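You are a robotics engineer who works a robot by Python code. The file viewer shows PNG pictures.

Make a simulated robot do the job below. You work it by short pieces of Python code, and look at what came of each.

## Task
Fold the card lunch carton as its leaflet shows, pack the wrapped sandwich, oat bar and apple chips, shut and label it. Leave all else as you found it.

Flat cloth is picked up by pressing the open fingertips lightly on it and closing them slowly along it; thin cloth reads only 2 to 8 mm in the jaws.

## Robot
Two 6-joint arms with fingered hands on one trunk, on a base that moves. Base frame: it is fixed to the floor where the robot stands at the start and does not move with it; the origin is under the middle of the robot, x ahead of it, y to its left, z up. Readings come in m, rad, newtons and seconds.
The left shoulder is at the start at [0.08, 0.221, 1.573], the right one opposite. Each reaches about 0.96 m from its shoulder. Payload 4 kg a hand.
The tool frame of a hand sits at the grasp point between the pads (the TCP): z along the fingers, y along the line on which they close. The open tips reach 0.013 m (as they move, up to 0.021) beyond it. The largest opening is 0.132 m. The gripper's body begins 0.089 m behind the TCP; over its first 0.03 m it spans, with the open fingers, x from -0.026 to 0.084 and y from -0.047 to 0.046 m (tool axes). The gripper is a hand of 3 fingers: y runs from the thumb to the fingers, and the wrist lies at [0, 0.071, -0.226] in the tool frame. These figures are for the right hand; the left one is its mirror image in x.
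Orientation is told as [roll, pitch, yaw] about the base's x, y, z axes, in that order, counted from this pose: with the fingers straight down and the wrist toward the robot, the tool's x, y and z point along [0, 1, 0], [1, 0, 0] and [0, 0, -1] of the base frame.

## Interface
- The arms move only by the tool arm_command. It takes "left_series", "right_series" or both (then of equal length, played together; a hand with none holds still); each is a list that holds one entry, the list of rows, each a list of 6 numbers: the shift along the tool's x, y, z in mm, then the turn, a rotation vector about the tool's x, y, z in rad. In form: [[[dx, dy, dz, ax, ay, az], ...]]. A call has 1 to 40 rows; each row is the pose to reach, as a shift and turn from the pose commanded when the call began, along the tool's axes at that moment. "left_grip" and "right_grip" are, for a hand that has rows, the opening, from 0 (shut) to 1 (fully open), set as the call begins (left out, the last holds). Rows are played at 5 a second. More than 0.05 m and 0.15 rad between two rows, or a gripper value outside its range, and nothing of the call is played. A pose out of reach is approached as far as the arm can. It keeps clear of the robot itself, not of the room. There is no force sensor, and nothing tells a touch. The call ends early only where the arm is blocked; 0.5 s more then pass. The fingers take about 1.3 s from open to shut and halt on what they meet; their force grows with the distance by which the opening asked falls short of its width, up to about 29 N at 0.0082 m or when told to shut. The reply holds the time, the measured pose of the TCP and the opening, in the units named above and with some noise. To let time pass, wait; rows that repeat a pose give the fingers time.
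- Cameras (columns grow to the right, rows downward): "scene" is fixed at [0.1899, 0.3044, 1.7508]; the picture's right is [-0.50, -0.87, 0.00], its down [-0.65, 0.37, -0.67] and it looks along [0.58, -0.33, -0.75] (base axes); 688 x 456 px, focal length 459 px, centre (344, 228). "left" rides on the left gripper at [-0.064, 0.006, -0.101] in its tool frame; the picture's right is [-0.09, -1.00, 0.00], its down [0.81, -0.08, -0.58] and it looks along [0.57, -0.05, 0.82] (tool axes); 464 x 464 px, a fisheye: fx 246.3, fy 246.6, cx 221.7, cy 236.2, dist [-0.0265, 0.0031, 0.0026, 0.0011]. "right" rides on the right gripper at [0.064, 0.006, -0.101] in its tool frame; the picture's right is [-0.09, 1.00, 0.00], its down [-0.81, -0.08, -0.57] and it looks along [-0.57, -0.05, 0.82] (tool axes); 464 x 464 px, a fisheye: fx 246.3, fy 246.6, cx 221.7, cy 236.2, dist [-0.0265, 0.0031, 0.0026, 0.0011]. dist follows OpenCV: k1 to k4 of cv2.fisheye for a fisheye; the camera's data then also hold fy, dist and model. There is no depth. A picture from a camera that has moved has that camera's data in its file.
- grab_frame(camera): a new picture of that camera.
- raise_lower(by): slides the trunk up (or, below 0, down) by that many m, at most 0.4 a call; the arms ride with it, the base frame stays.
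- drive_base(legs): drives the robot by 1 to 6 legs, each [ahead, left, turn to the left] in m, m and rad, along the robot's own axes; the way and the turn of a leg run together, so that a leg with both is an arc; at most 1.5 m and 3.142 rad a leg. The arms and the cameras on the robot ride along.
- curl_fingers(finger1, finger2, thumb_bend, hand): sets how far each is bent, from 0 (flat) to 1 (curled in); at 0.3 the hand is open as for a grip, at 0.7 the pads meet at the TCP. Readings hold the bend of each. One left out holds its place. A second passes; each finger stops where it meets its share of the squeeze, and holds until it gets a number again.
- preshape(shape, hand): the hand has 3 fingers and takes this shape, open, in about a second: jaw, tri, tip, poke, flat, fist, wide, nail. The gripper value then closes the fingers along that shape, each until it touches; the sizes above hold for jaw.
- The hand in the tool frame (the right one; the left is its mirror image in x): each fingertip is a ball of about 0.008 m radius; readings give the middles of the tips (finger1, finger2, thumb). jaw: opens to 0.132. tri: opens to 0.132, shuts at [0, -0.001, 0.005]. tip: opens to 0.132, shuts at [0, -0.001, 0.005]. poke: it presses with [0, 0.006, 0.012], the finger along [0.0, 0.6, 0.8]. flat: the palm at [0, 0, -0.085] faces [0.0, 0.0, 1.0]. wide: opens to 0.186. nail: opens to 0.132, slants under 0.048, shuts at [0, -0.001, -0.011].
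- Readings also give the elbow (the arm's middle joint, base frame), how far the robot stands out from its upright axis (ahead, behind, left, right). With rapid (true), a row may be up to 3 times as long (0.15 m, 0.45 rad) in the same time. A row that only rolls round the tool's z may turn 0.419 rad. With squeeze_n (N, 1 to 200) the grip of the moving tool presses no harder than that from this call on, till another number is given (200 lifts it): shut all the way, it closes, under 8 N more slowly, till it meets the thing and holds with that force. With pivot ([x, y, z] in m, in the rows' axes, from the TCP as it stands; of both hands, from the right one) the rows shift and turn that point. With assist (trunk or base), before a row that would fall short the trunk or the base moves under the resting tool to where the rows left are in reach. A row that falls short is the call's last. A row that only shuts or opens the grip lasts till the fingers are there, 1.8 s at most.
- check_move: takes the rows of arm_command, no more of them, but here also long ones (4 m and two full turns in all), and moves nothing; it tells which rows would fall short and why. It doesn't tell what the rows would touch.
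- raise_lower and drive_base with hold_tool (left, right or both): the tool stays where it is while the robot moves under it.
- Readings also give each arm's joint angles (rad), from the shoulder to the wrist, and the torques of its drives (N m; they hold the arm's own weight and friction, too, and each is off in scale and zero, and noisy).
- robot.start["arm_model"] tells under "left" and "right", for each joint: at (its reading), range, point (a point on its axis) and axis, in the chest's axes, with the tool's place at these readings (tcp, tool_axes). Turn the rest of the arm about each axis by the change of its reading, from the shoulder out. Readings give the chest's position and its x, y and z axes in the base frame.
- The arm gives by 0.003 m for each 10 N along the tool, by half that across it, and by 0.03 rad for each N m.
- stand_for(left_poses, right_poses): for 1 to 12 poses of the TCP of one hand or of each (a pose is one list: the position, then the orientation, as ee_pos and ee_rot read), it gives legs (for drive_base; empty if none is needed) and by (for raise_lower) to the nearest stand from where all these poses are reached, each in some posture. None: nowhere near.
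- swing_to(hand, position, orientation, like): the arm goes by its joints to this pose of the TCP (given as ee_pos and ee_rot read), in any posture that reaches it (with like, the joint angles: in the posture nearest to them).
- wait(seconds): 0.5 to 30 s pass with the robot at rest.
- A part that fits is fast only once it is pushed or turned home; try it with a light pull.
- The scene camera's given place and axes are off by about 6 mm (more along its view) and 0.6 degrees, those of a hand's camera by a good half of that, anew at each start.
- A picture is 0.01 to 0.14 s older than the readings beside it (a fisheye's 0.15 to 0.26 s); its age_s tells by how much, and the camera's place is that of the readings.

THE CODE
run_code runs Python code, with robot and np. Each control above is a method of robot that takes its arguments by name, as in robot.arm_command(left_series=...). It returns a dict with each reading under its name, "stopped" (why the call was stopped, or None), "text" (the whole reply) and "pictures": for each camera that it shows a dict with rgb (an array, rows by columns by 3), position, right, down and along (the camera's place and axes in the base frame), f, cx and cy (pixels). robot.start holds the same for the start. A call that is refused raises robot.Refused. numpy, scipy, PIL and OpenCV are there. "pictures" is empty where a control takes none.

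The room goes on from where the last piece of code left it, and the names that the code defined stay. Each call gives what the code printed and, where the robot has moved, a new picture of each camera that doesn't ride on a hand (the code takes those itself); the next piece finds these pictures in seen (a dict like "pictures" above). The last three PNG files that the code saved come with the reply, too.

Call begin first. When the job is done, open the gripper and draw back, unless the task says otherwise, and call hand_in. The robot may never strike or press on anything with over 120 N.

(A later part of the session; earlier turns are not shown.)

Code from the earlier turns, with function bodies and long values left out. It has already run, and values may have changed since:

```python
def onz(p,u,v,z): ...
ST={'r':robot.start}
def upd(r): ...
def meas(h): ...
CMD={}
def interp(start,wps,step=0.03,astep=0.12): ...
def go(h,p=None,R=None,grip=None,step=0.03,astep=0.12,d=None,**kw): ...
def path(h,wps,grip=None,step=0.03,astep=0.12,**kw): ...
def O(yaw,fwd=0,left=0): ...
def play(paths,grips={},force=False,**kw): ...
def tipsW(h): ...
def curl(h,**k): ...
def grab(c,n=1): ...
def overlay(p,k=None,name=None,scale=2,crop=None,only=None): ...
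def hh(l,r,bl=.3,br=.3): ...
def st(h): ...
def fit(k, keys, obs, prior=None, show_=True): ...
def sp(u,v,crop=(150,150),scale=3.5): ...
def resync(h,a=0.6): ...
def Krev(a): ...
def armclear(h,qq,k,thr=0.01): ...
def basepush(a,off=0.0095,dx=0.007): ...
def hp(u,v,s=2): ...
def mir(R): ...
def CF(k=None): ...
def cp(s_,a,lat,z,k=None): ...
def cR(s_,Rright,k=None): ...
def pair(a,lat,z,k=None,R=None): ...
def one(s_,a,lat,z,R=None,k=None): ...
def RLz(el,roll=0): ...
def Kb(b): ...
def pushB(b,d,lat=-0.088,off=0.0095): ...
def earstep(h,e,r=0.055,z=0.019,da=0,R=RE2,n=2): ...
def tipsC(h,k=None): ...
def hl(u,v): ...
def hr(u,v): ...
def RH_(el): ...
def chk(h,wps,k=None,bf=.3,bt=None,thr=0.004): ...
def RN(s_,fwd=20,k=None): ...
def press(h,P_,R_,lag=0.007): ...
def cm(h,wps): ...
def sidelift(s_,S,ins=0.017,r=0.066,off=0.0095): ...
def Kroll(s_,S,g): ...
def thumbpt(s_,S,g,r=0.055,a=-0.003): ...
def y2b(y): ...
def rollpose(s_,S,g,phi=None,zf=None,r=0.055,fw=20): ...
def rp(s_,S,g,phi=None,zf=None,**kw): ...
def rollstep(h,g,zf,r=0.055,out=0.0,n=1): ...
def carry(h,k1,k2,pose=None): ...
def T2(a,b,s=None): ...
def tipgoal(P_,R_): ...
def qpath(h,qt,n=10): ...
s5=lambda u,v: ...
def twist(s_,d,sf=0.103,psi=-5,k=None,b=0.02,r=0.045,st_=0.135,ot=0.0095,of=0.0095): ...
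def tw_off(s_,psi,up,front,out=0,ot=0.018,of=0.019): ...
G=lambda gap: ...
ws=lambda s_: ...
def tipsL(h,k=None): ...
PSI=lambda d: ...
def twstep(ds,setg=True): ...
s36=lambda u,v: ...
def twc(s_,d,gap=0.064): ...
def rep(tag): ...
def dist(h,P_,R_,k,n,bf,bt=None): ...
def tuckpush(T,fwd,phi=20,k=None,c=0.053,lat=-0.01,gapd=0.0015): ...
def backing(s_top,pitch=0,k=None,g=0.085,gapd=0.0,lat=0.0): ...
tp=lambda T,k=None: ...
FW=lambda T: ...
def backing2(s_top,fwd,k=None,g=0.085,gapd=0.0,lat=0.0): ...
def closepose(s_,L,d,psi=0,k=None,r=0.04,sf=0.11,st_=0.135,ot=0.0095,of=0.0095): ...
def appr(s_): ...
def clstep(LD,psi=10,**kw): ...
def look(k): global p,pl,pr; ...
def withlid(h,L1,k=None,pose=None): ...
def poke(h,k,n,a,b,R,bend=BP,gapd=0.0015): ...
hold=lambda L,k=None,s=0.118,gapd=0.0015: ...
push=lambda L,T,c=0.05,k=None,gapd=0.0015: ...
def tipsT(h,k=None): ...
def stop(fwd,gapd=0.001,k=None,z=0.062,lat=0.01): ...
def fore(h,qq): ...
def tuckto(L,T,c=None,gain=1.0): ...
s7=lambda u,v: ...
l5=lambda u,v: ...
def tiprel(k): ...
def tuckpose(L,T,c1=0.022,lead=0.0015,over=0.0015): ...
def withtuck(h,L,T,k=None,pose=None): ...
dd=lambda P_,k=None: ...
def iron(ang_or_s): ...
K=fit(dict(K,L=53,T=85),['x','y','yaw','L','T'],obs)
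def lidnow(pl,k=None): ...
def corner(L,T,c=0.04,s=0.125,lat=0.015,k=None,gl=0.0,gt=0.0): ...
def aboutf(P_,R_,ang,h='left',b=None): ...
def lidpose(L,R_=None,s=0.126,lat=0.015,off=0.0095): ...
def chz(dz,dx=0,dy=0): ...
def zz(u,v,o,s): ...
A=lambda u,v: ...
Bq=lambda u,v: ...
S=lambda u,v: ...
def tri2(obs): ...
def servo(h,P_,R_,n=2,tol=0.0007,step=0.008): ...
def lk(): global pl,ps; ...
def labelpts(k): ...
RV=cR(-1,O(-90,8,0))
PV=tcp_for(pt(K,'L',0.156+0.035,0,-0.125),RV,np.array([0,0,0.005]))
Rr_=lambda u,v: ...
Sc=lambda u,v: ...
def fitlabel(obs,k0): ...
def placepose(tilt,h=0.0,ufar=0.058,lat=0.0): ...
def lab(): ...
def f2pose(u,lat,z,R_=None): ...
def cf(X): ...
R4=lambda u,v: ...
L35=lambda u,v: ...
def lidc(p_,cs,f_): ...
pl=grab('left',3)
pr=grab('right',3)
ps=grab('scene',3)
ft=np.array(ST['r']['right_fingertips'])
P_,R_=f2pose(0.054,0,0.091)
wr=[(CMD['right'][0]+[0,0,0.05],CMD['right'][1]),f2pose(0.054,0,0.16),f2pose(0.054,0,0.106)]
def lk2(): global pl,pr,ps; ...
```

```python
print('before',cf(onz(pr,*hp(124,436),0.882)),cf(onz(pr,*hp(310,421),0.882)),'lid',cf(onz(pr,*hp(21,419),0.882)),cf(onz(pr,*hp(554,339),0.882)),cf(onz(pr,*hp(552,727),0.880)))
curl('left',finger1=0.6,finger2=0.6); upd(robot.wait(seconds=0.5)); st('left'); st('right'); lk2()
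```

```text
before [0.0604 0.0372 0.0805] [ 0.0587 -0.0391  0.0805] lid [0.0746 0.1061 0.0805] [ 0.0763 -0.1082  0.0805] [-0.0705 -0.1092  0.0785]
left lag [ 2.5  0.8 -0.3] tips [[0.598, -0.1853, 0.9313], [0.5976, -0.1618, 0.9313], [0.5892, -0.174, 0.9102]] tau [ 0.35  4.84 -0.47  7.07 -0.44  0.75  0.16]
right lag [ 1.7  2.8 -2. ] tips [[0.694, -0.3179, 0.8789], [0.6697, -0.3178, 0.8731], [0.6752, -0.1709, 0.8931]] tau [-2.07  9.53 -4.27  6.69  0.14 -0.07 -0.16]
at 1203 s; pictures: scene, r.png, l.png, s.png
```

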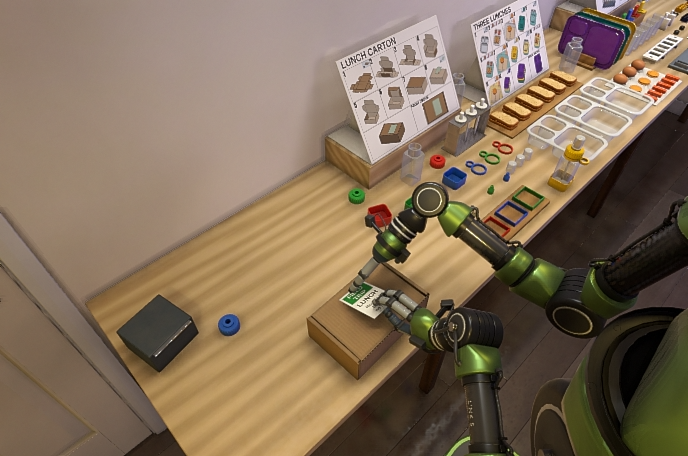

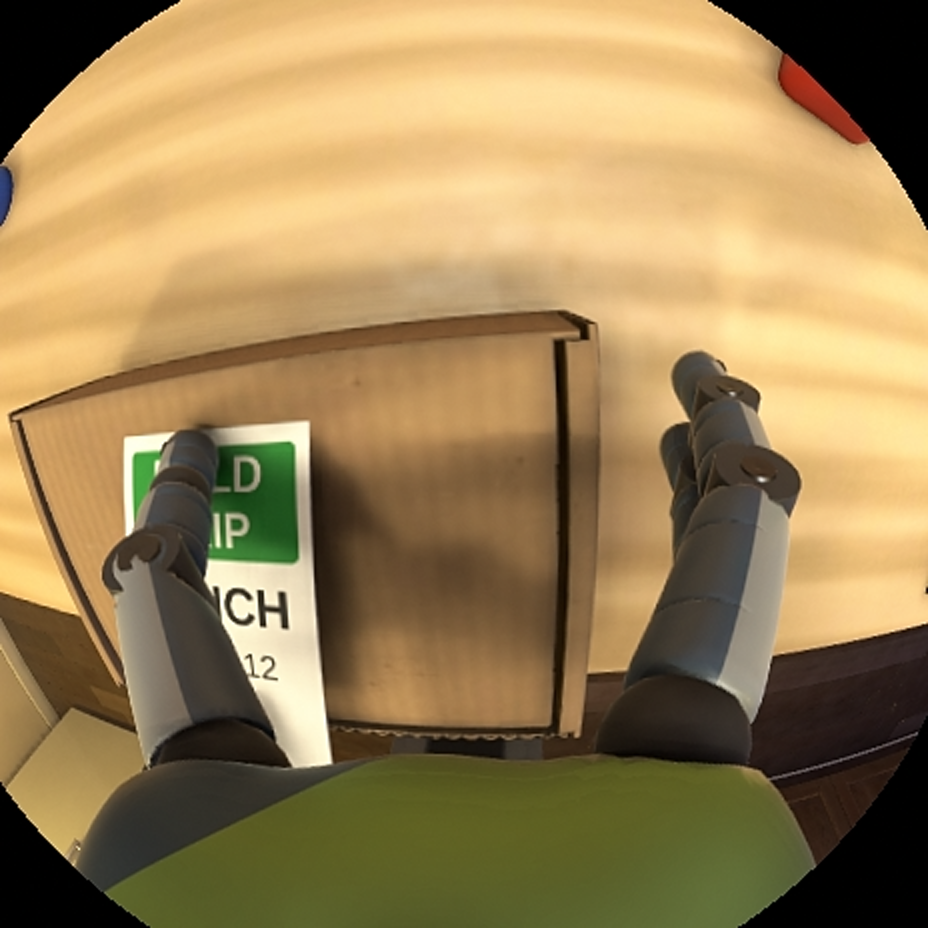

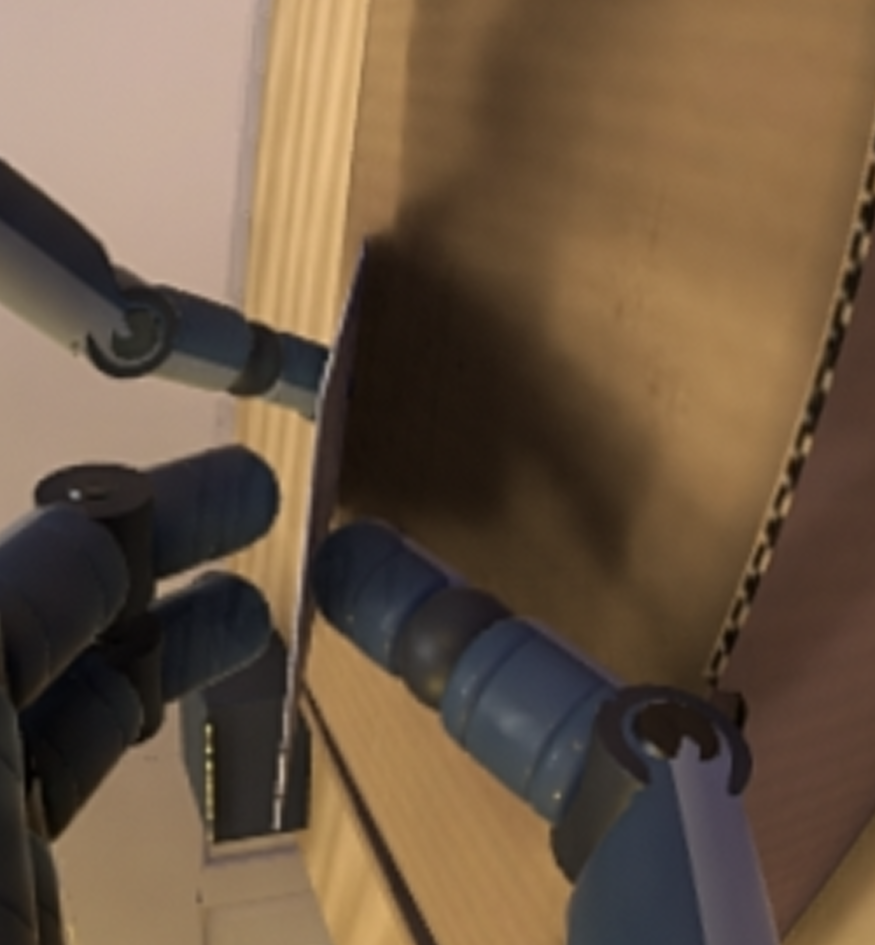

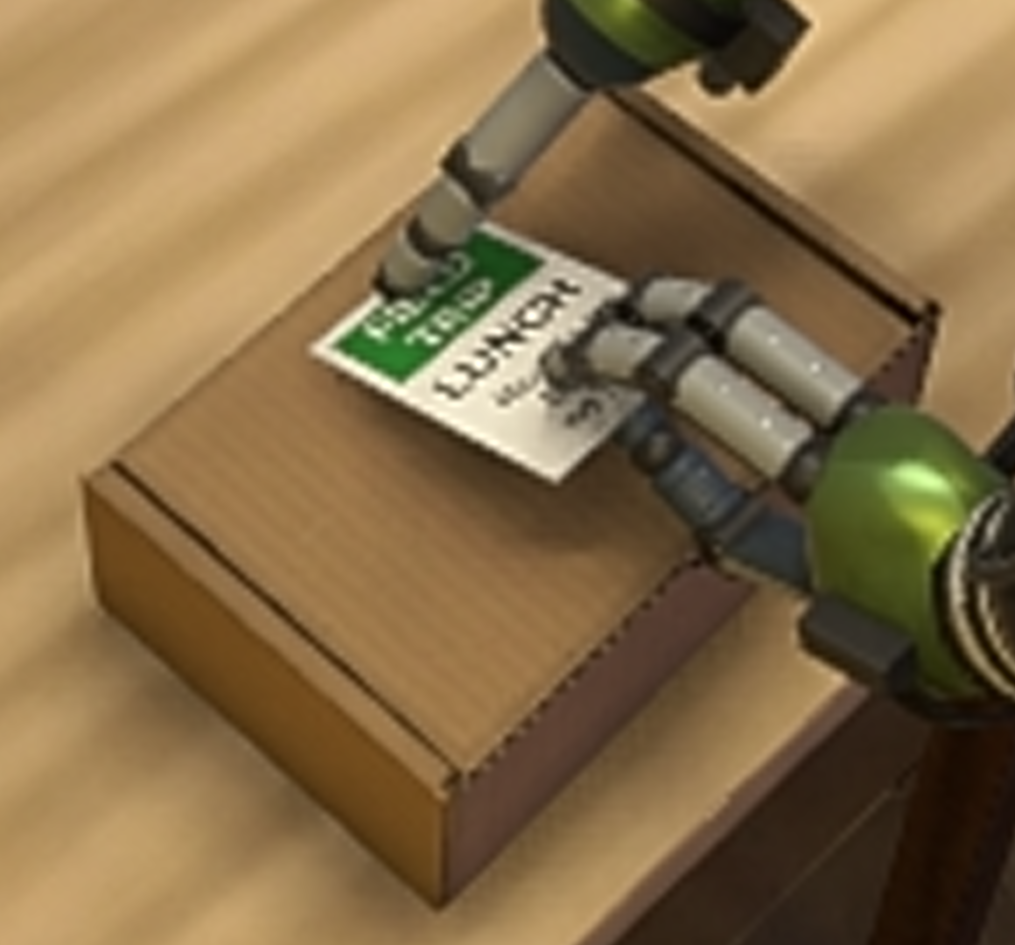

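```python
eu=CF()[1][:,0]; ez=np.array([0,0,1.]); Pl0,Rl0=CMD['left']
for du,dz in ((0.012,0.003),(0.02,0.008),(0.027,0.012),(0.035,0.014)):
    P_=meas('left')[0]-du*eu-dz*ez; print(du,[(n,round(dist('left',P_,Rl0,K,n,0.6,0.7)[0],4)) for n in ('L','F')])
go('left',Pl0-0.013*eu-0.003*ez,step=0.002,quiet=True); upd(robot.wait(seconds=0.5)); st('left'); st('right'); lk2()
```

```text
0.012 [('L', np.float64(0.0062)), ('F', np.float64(0.0037))]
0.02 [('L', np.float64(0.0041)), ('F', np.float64(0.0022))]
0.027 [('L', np.float64(0.0029)), ('F', np.float64(0.001))]
0.035 [('L', np.float64(0.0039)), ('F', np.float64(0.002))]
left lag [2.1 0.9 0.6] tips [[0.5864, -0.1856, 0.9333], [0.5869, -0.1619, 0.9324], [0.5766, -0.1747, 0.9063]] tau [ 0.46  4.46 -0.01  7.12 -0.42  0.77  0.11]
right lag [ 1.7  2.8 -1.8] tips [[0.6943, -0.3179, 0.8788], [0.6699, -0.3178, 0.873], [0.675, -0.1709, 0.8928]] tau [-1.57 10.55 -4.34  7.23  0.2   0.13 -0.17]
at 1205 s; pictures: scene, r.png, l.png, s.png
```

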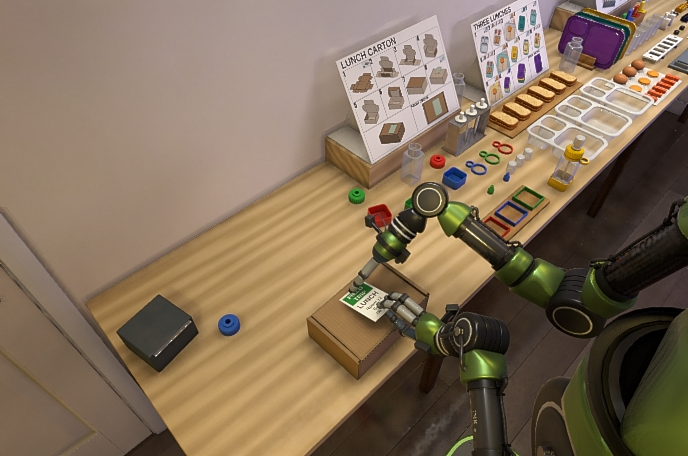

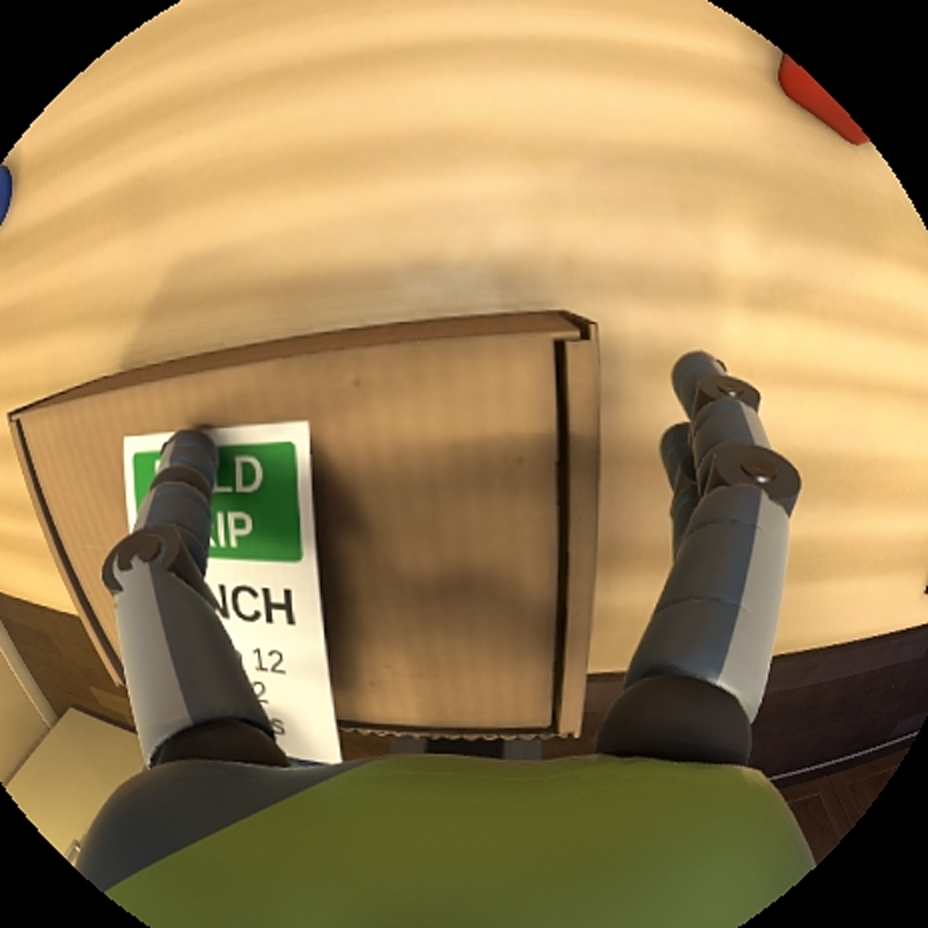

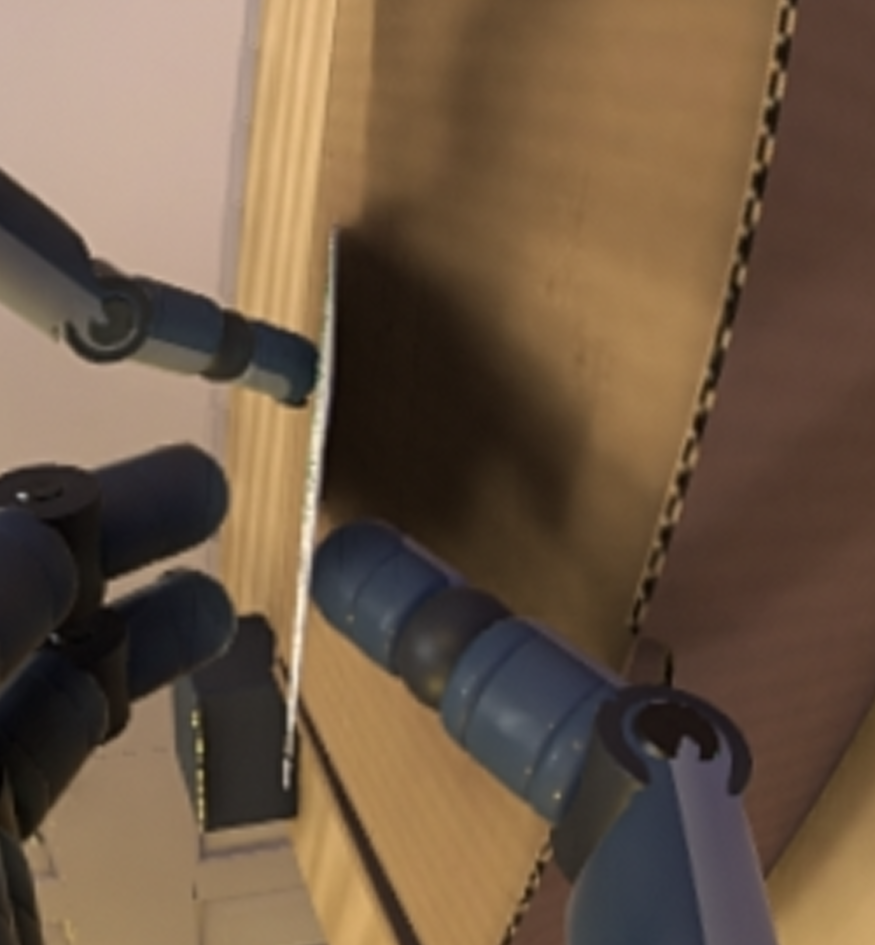

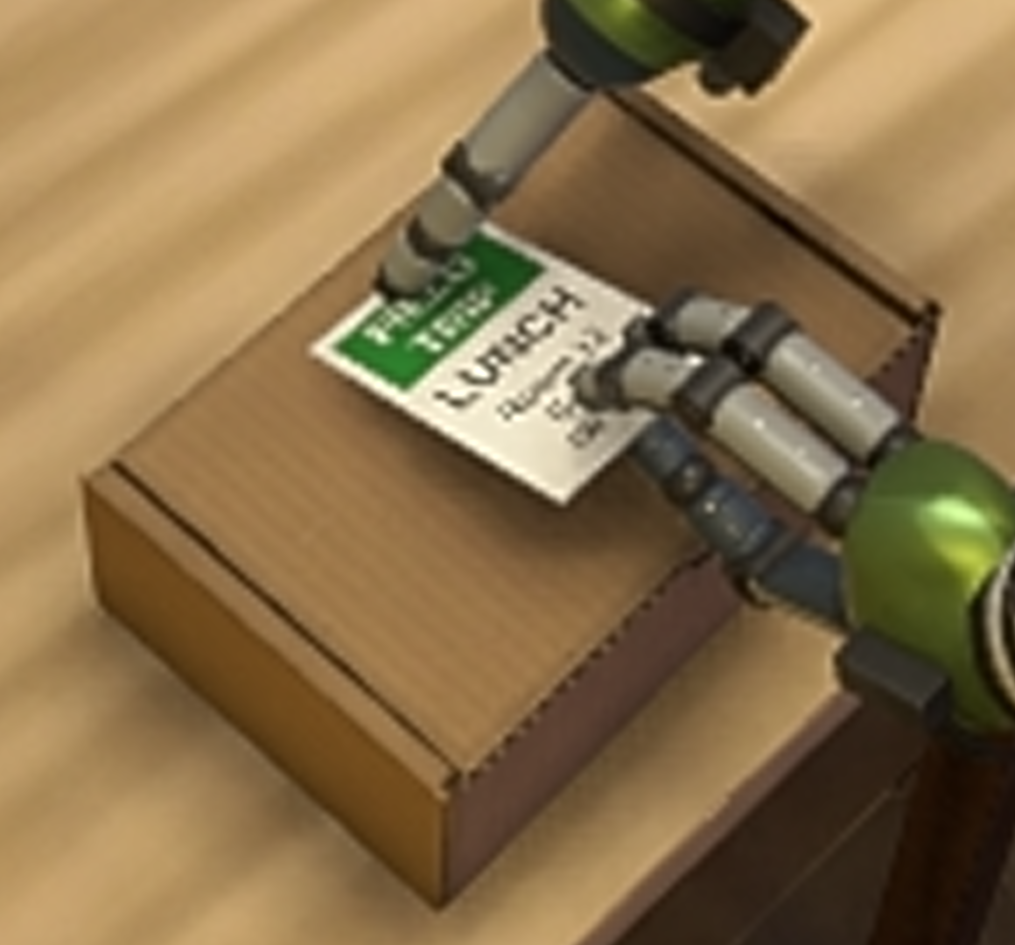

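```python
go('right',d=[0,0,-0.001],quiet=True)
Pr0,Rr0=CMD['right']
wl=[(Pl0-du*eu-dz*ez,Rl0) for du,dz in ((0.016,0.0045),(0.019,0.006),(0.022,0.0075),(0.025,0.009),(0.028,0.010),(0.031,0.011),(0.035,0.012),(0.042,0.012))]
wr=[(Pr0-ez*d,Rr0) for d in (0.0002,0.0005,0.0008,0.0011,0.0014,0.0017,0.002,0.0022)]
play({'left':wl,'right':wr},quiet=True); upd(robot.wait(seconds=0.5)); st('left'); st('right'); lk2()
```

```text
left lag [ 2.1  1.  -1. ] tips [[0.5584, -0.1877, 0.926], [0.5574, -0.1634, 0.926], [0.5477, -0.1762, 0.8989]] tau [ 0.73  2.85 -0.47  6.49 -0.4   0.82  0.04]
right lag [-0.   1.1 -1.5] tips [[0.6961, -0.3161, 0.8753], [0.6718, -0.3161, 0.8695], [0.6766, -0.1692, 0.8893]] tau [-1.63 10.24 -3.88  6.9   0.2   0.22 -0.24]
at 1209 s; pictures: scene, r.png, l.png, s.png
```

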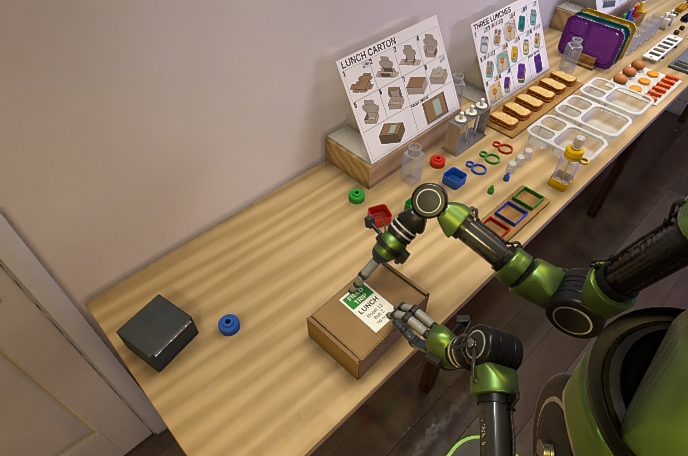

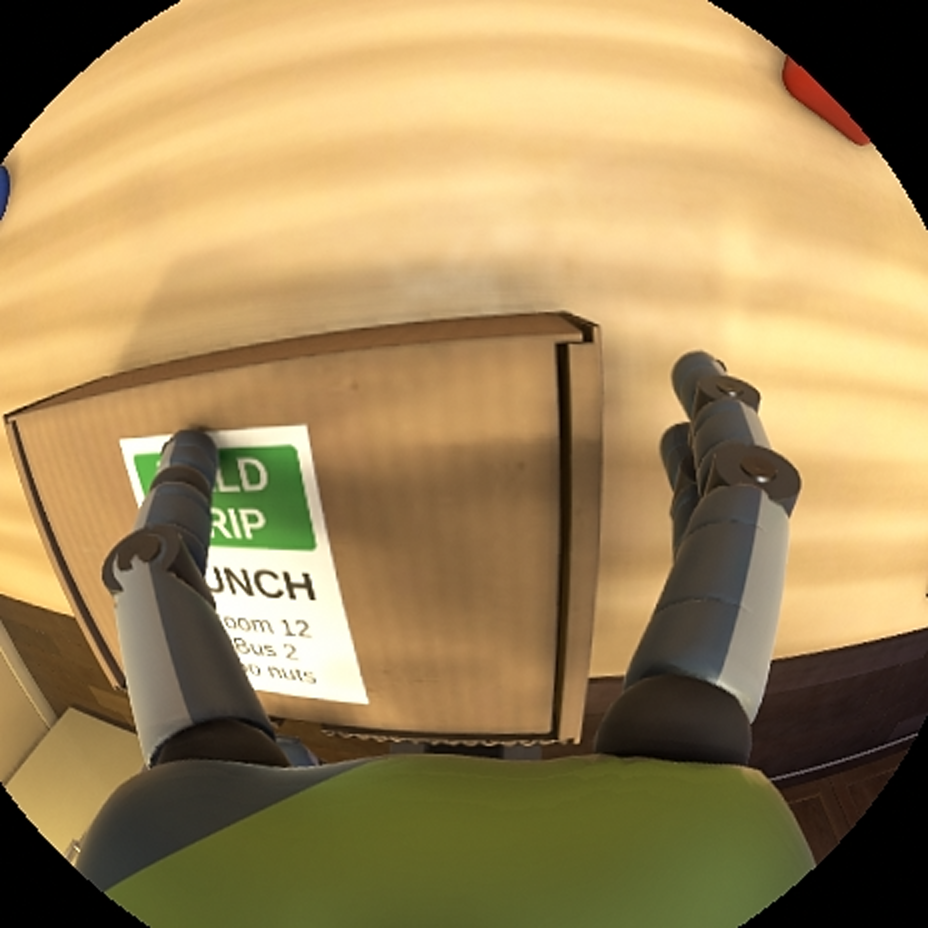

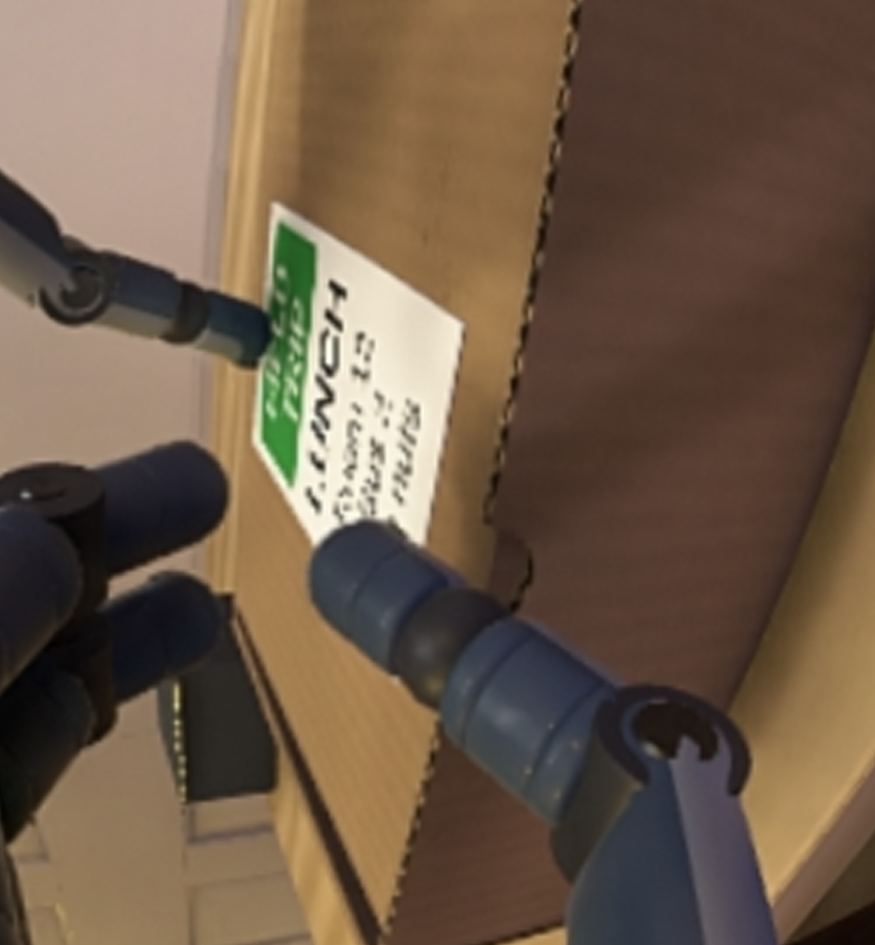

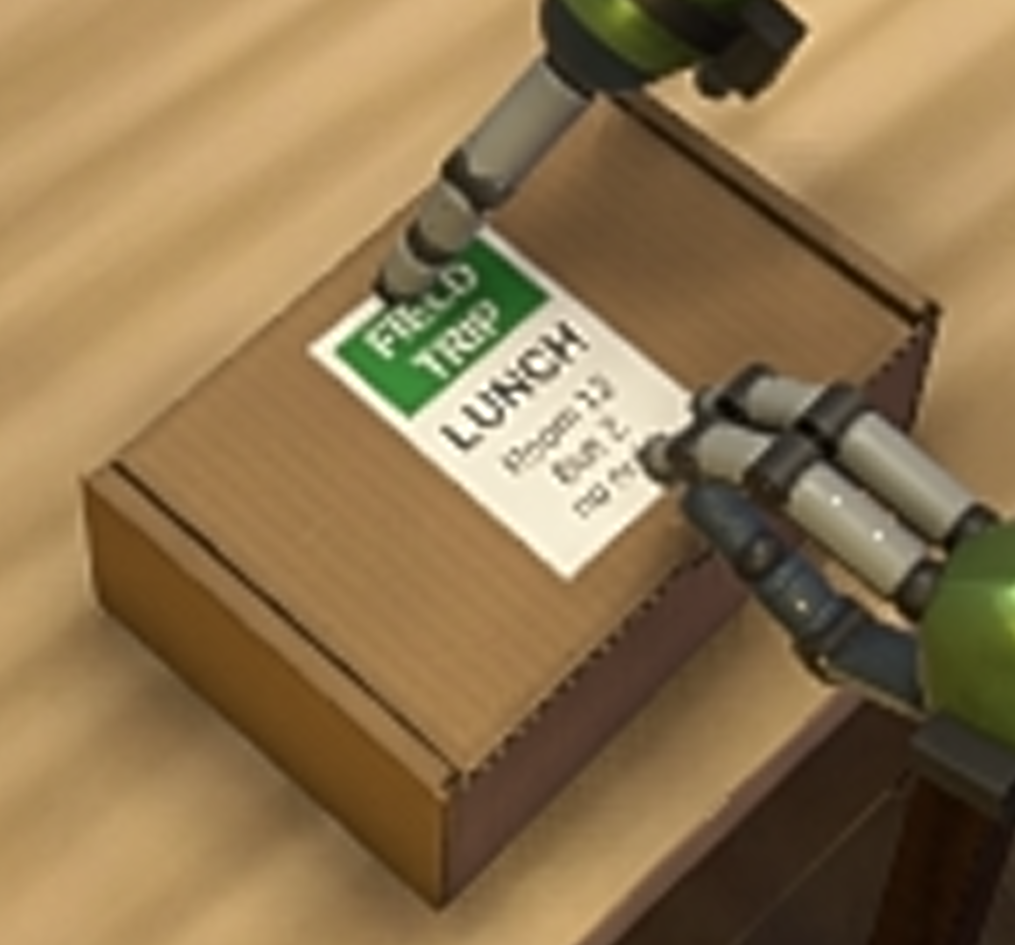

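```python
go('left',d=-0.04*eu+0.01*ez,step=0.01,quiet=True)
wl=[(np.array([0.52,0.02,0.98]),O(0,75,0))]; chk('left',wl,K,0.6,0.7,thr=0.03); path('left',wl,quiet=True)
def dab(u,lat,first=False,deep=0.0055,hold=1.0):
    if not first:
        go('right',d=[0,0,0.012],step=0.004,quiet=True)
        go('right',*f2pose(u,lat,0.096),step=0.015,quiet=True)
        go('right',*f2pose(u,lat,0.088),step=0.003,quiet=True)
    for i in range(8):
        tau=ST['r']['right_joint torques']
        if meas('right')[0][2]-CMD['right'][0][2]>deep or tau[3]<5.0: break
        go('right',d=[0,0,-0.0015],step=0.001,quiet=True)
    upd(robot.wait(seconds=hold)); print(cf(tipsW('right')[2]),'lag',round((meas('right')[0][2]-CMD['right'][0][2])*1000,1),ST['r']['right_joint torques'],ST['r']['right_bend'])
dab(0,0,first=True)
dab(0.001,0)
lk2()
```

```text
left ik 0.0 [-0.11 -0.64  0.    2.44 -0.03 -1.19  0.05] min q2 -0.64 {}
[0.0518 0.0005 0.0868] lag 5.4 [-2.74, 7.22, -4.12, 4.16, -0.31, -0.21, -0.16] [0.3, 0.3, 0.31]
[-0.0004 -0.0018  0.0857] lag 4.2 [-2.88, 5.62, -4.1, 4.74, -0.06, -0.16, -0.13] [0.3, 0.3, 0.31]
at 1223 s; pictures: scene, r.png, l.png, s.png
```

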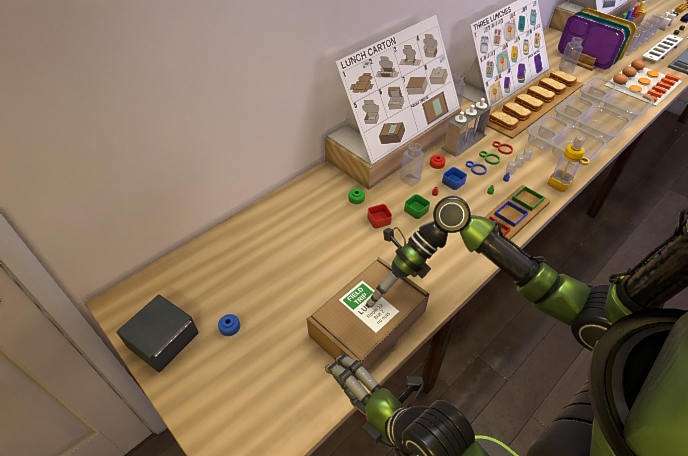

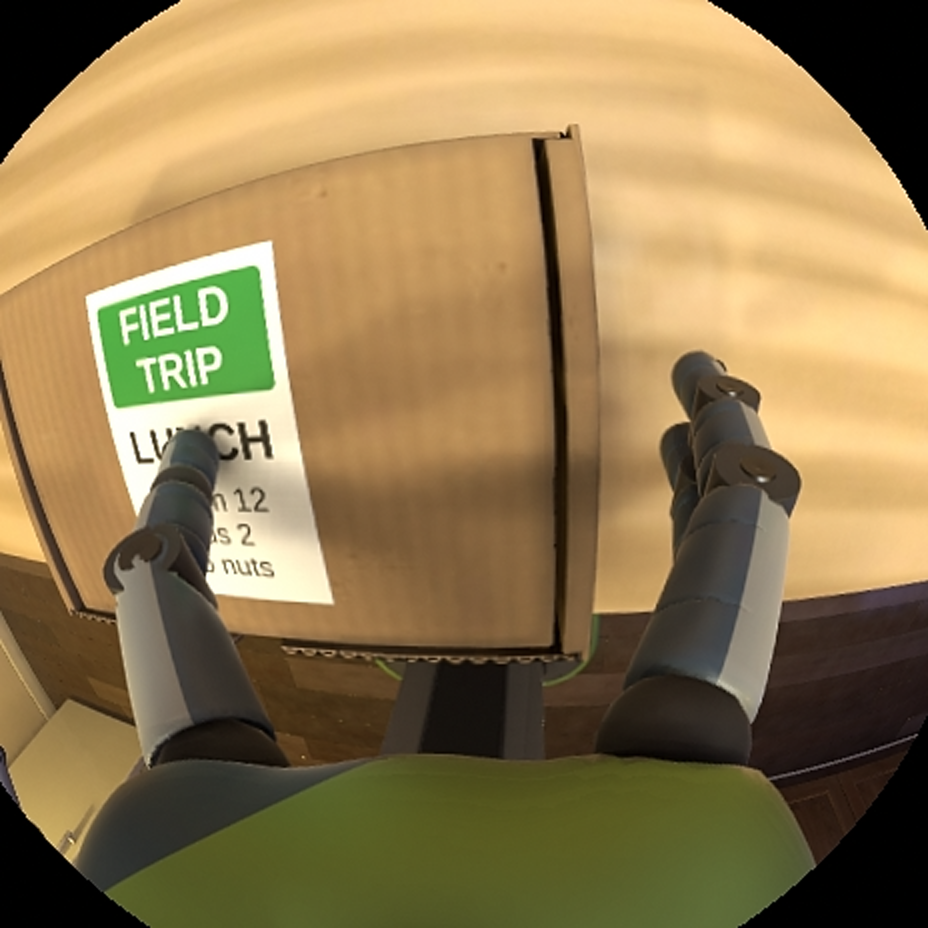

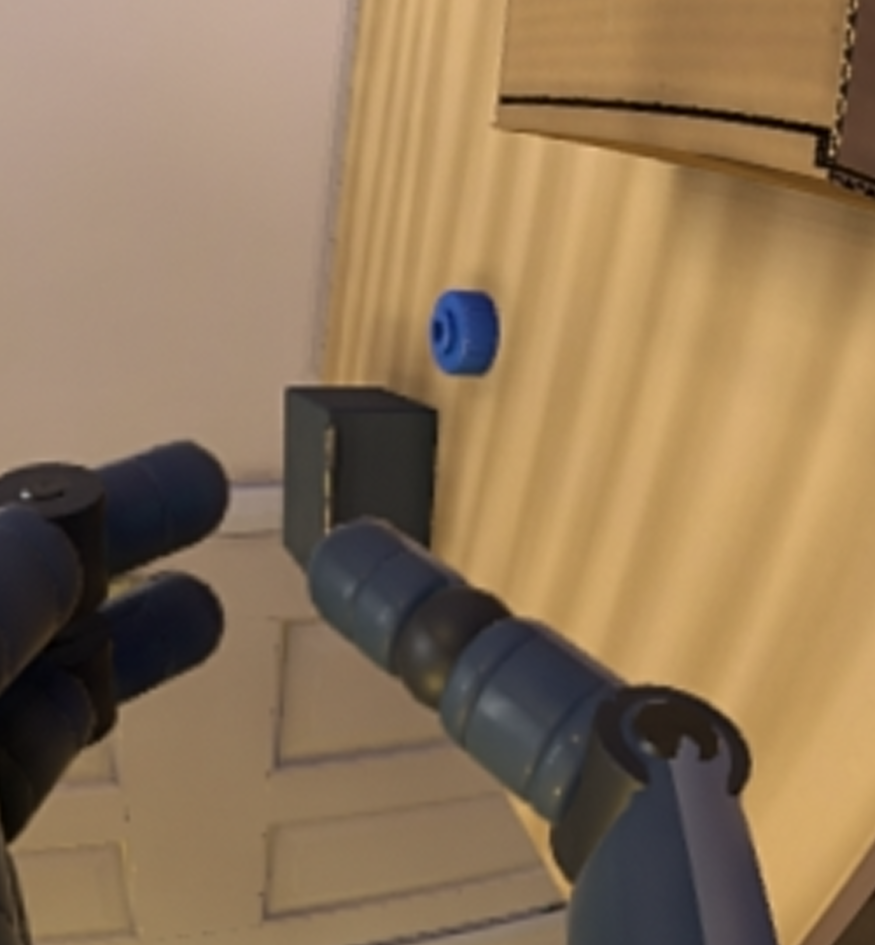

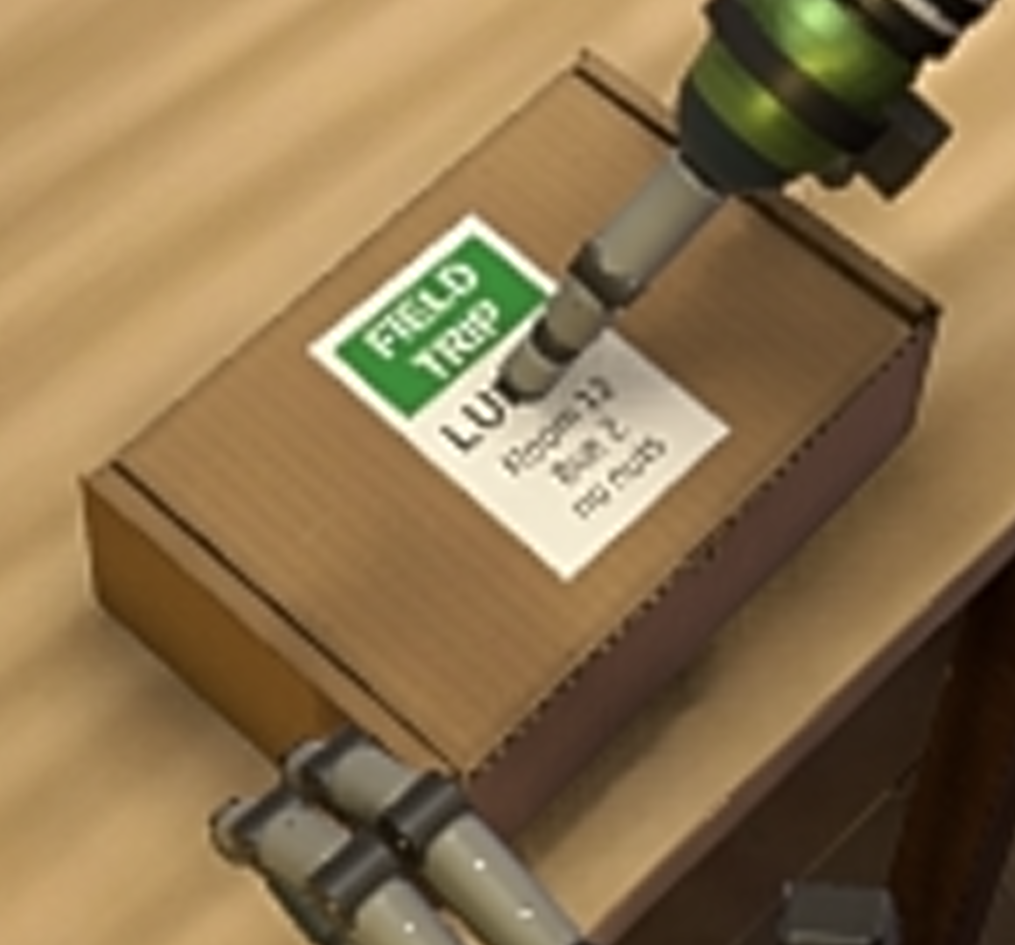

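```python
go('right',d=[0,0,0.015],step=0.004,quiet=True)
RQ=cR(-1,O(-90,10,-5)); P_,R_=f2pose(0,0.027,0.086); print(cf(ft@R_.T+P_))
go('right',*f2pose(0.0,0,0.102),quiet=True)
for u,lat in ((-0.044,0),(-0.044,0.026),(-0.044,-0.026),(0.0,-0.026),(0.046,-0.026),(0.046,0.026),(0.0,0.026)):
    dab(u,lat,deep=0.0045,hold=0.7)
go('right',d=[0,0,0.015],step=0.004,quiet=True)
go('right',PV,RV,step=0.02,quiet=True); upd(robot.wait(seconds=1))
pr=grab('right',4); ps=grab('scene',4)
overlay(pr,None,'r.png',4,(95,105,345,305)); overlay(ps,None,'s.png',7,(295,250,440,385))
```

```text
[[ 0.0126 -0.1218  0.0999]
 [-0.012  -0.1216  0.0958]
 [ 0.      0.027   0.086 ]]
[-0.0451 -0.0039  0.0828] lag 2.6 [-1.98, 4.95, -4.1, 4.88, 0.01, -0.03, -0.19] [0.3, 0.3, 0.31]
[-0.0434  0.0235  0.0842] lag 2.8 [-2.2, 5.31, -4.09, 4.62, -0.08, -0.16, -0.19] [0.3, 0.3, 0.31]
[-0.046  -0.0296  0.0835] lag 3.6 [-2.17, 5.66, -4.25, 5.43, 0.08, 0.16, -0.26] [0.3, 0.3, 0.31]
[-0.0015 -0.0294  0.0855] lag 3.3 [-2.37, 6.05, -4.07, 4.13, -0.24, -0.05, -0.21] [0.3, 0.3, 0.31]
[ 0.0445 -0.029   0.0865] lag 3.3 [-2.62, 7.55, -4.22, 4.5, -0.13, -0.39, -0.16] [0.3, 0.3, 0.31]
[0.0444 0.0239 0.0868] lag 3.9 [-2.49, 9.17, -4.03, 4.38, -0.22, 0.01, -0.16] [0.3, 0.3, 0.31]
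[-0.0016  0.0209  0.0861] lag 3.5 [-2.76, 6.57, -4.23, 4.7, 0.11, -0.17, -0.15] [0.3, 0.3, 0.31]
at 1276 s; pictures: scene, r.png, s.png
```

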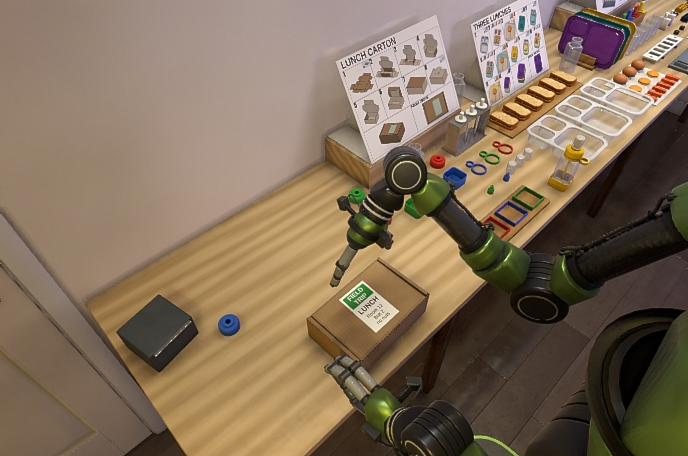

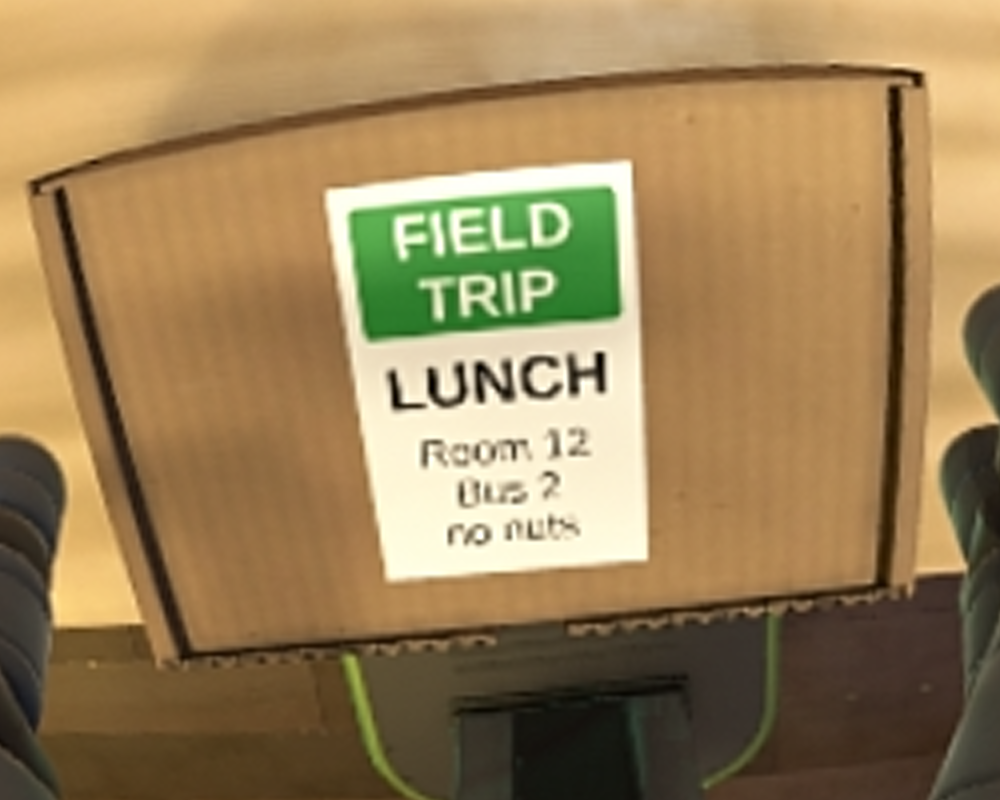

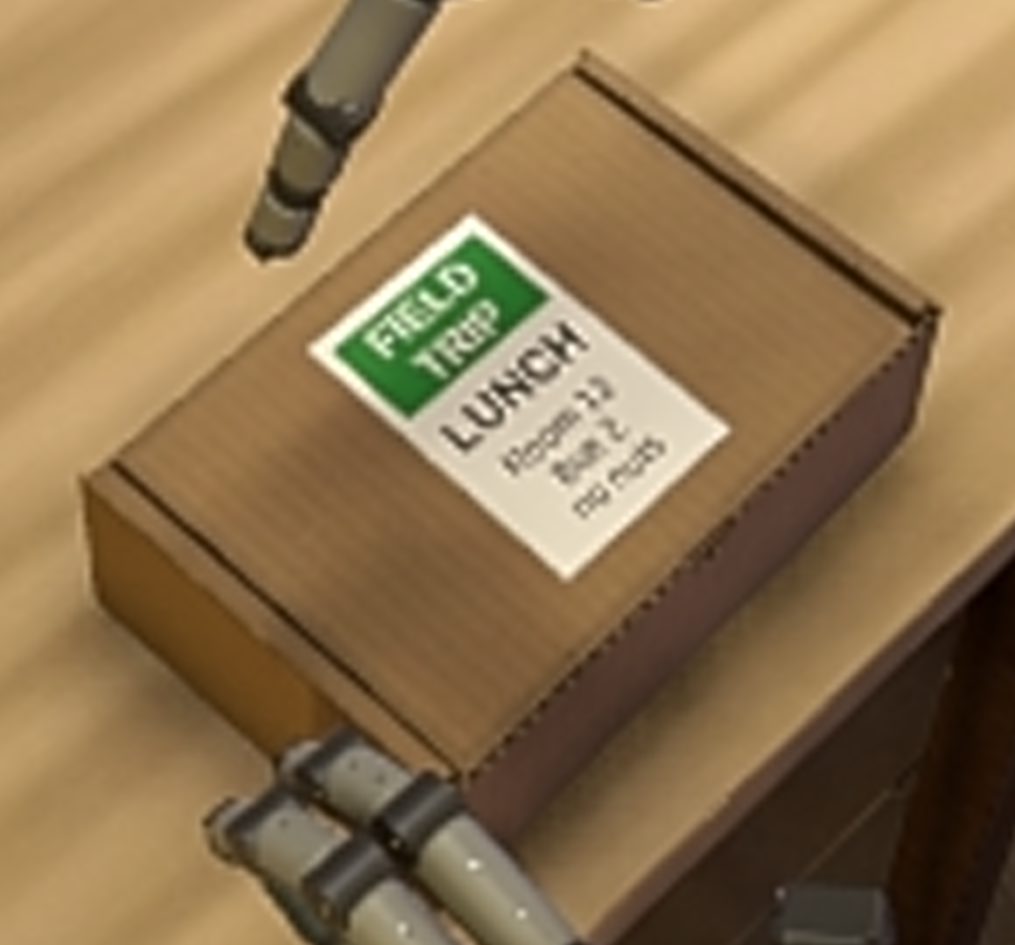

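```python
def rel(p_,f_,lidc_,labc):
    X=np.array([onz(p_,*f_(*c),z) for c,z in zip(lidc_,(0.882,0.882,0.880,0.880))]); Y=np.array([onz(p_,*f_(*c),z) for c,z in zip(labc,(0.8818,0.8818,0.8803,0.8803))])
    an=lambda X:np.degrees(np.arctan2(*((X[0]+X[1]-X[2]-X[3])[1::-1])))
    print('label-lid centre mm',((cf(Y.mean(0))-cf(X.mean(0)))*1000).round(1),'turn',round(an(Y)-an(X),1))
rel(pr,R4,[(66,189),(890,86),(877,584),(190,651)],[(325,189),(631,159),(650,560),(388,582)])
rel(ps,Sc,[(118,457),(572,66),(915,325),(462,772)],[(308,349),(472,212),(732,432),(567,583)])
ps0=ps
curl('right',finger1=0.3,finger2=0.3,thumb_bend=0.3)
go('right',*f2pose(0.0,0,0.11),step=0.02,quiet=True); go('right',*f2pose(0.0,0,0.09),step=0.004,quiet=True)
for i in range(8):
    if ST['r']['right_joint torques'][3]<6.7: break
    go('right',d=[0,0,-0.001],step=0.001,quiet=True)
st('right')
go('right',d=-0.007*eu,step=0.001,quiet=True); upd(robot.wait(seconds=0.5)); st('right')
go('right',d=[0,0,0.015],step=0.003,quiet=True); go('right',PV,RV,step=0.02,quiet=True); upd(robot.wait(seconds=0.5))
pr=grab('right',4); ps=grab('scene',4)
overlay(pr,None,'r.png',4,(95,105,345,305)); overlay(ps,None,'s.png',7,(295,250,440,385))
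```

```text
label-lid centre mm [1.4 0.5 0.1] turn -1.0
label-lid centre mm [1.1 1.1 0.1] turn -1.6
right lag [ 1.9  2.5 -2.1] tips [[0.641, -0.3217, 0.9028], [0.6164, -0.3227, 0.8985], [0.6219, -0.1748, 0.8875]] tau [-1.05  8.61 -4.26  6.34  0.13  0.33 -0.23]
right lag [ 1.7  2.  -1.5] tips [[0.6341, -0.3216, 0.9021], [0.6095, -0.3226, 0.8978], [0.6153, -0.1746, 0.887]] tau [-1.51  8.41 -4.09  6.54  0.06  0.   -0.15]
at 1289 s; pictures: scene, r.png, s.png
```

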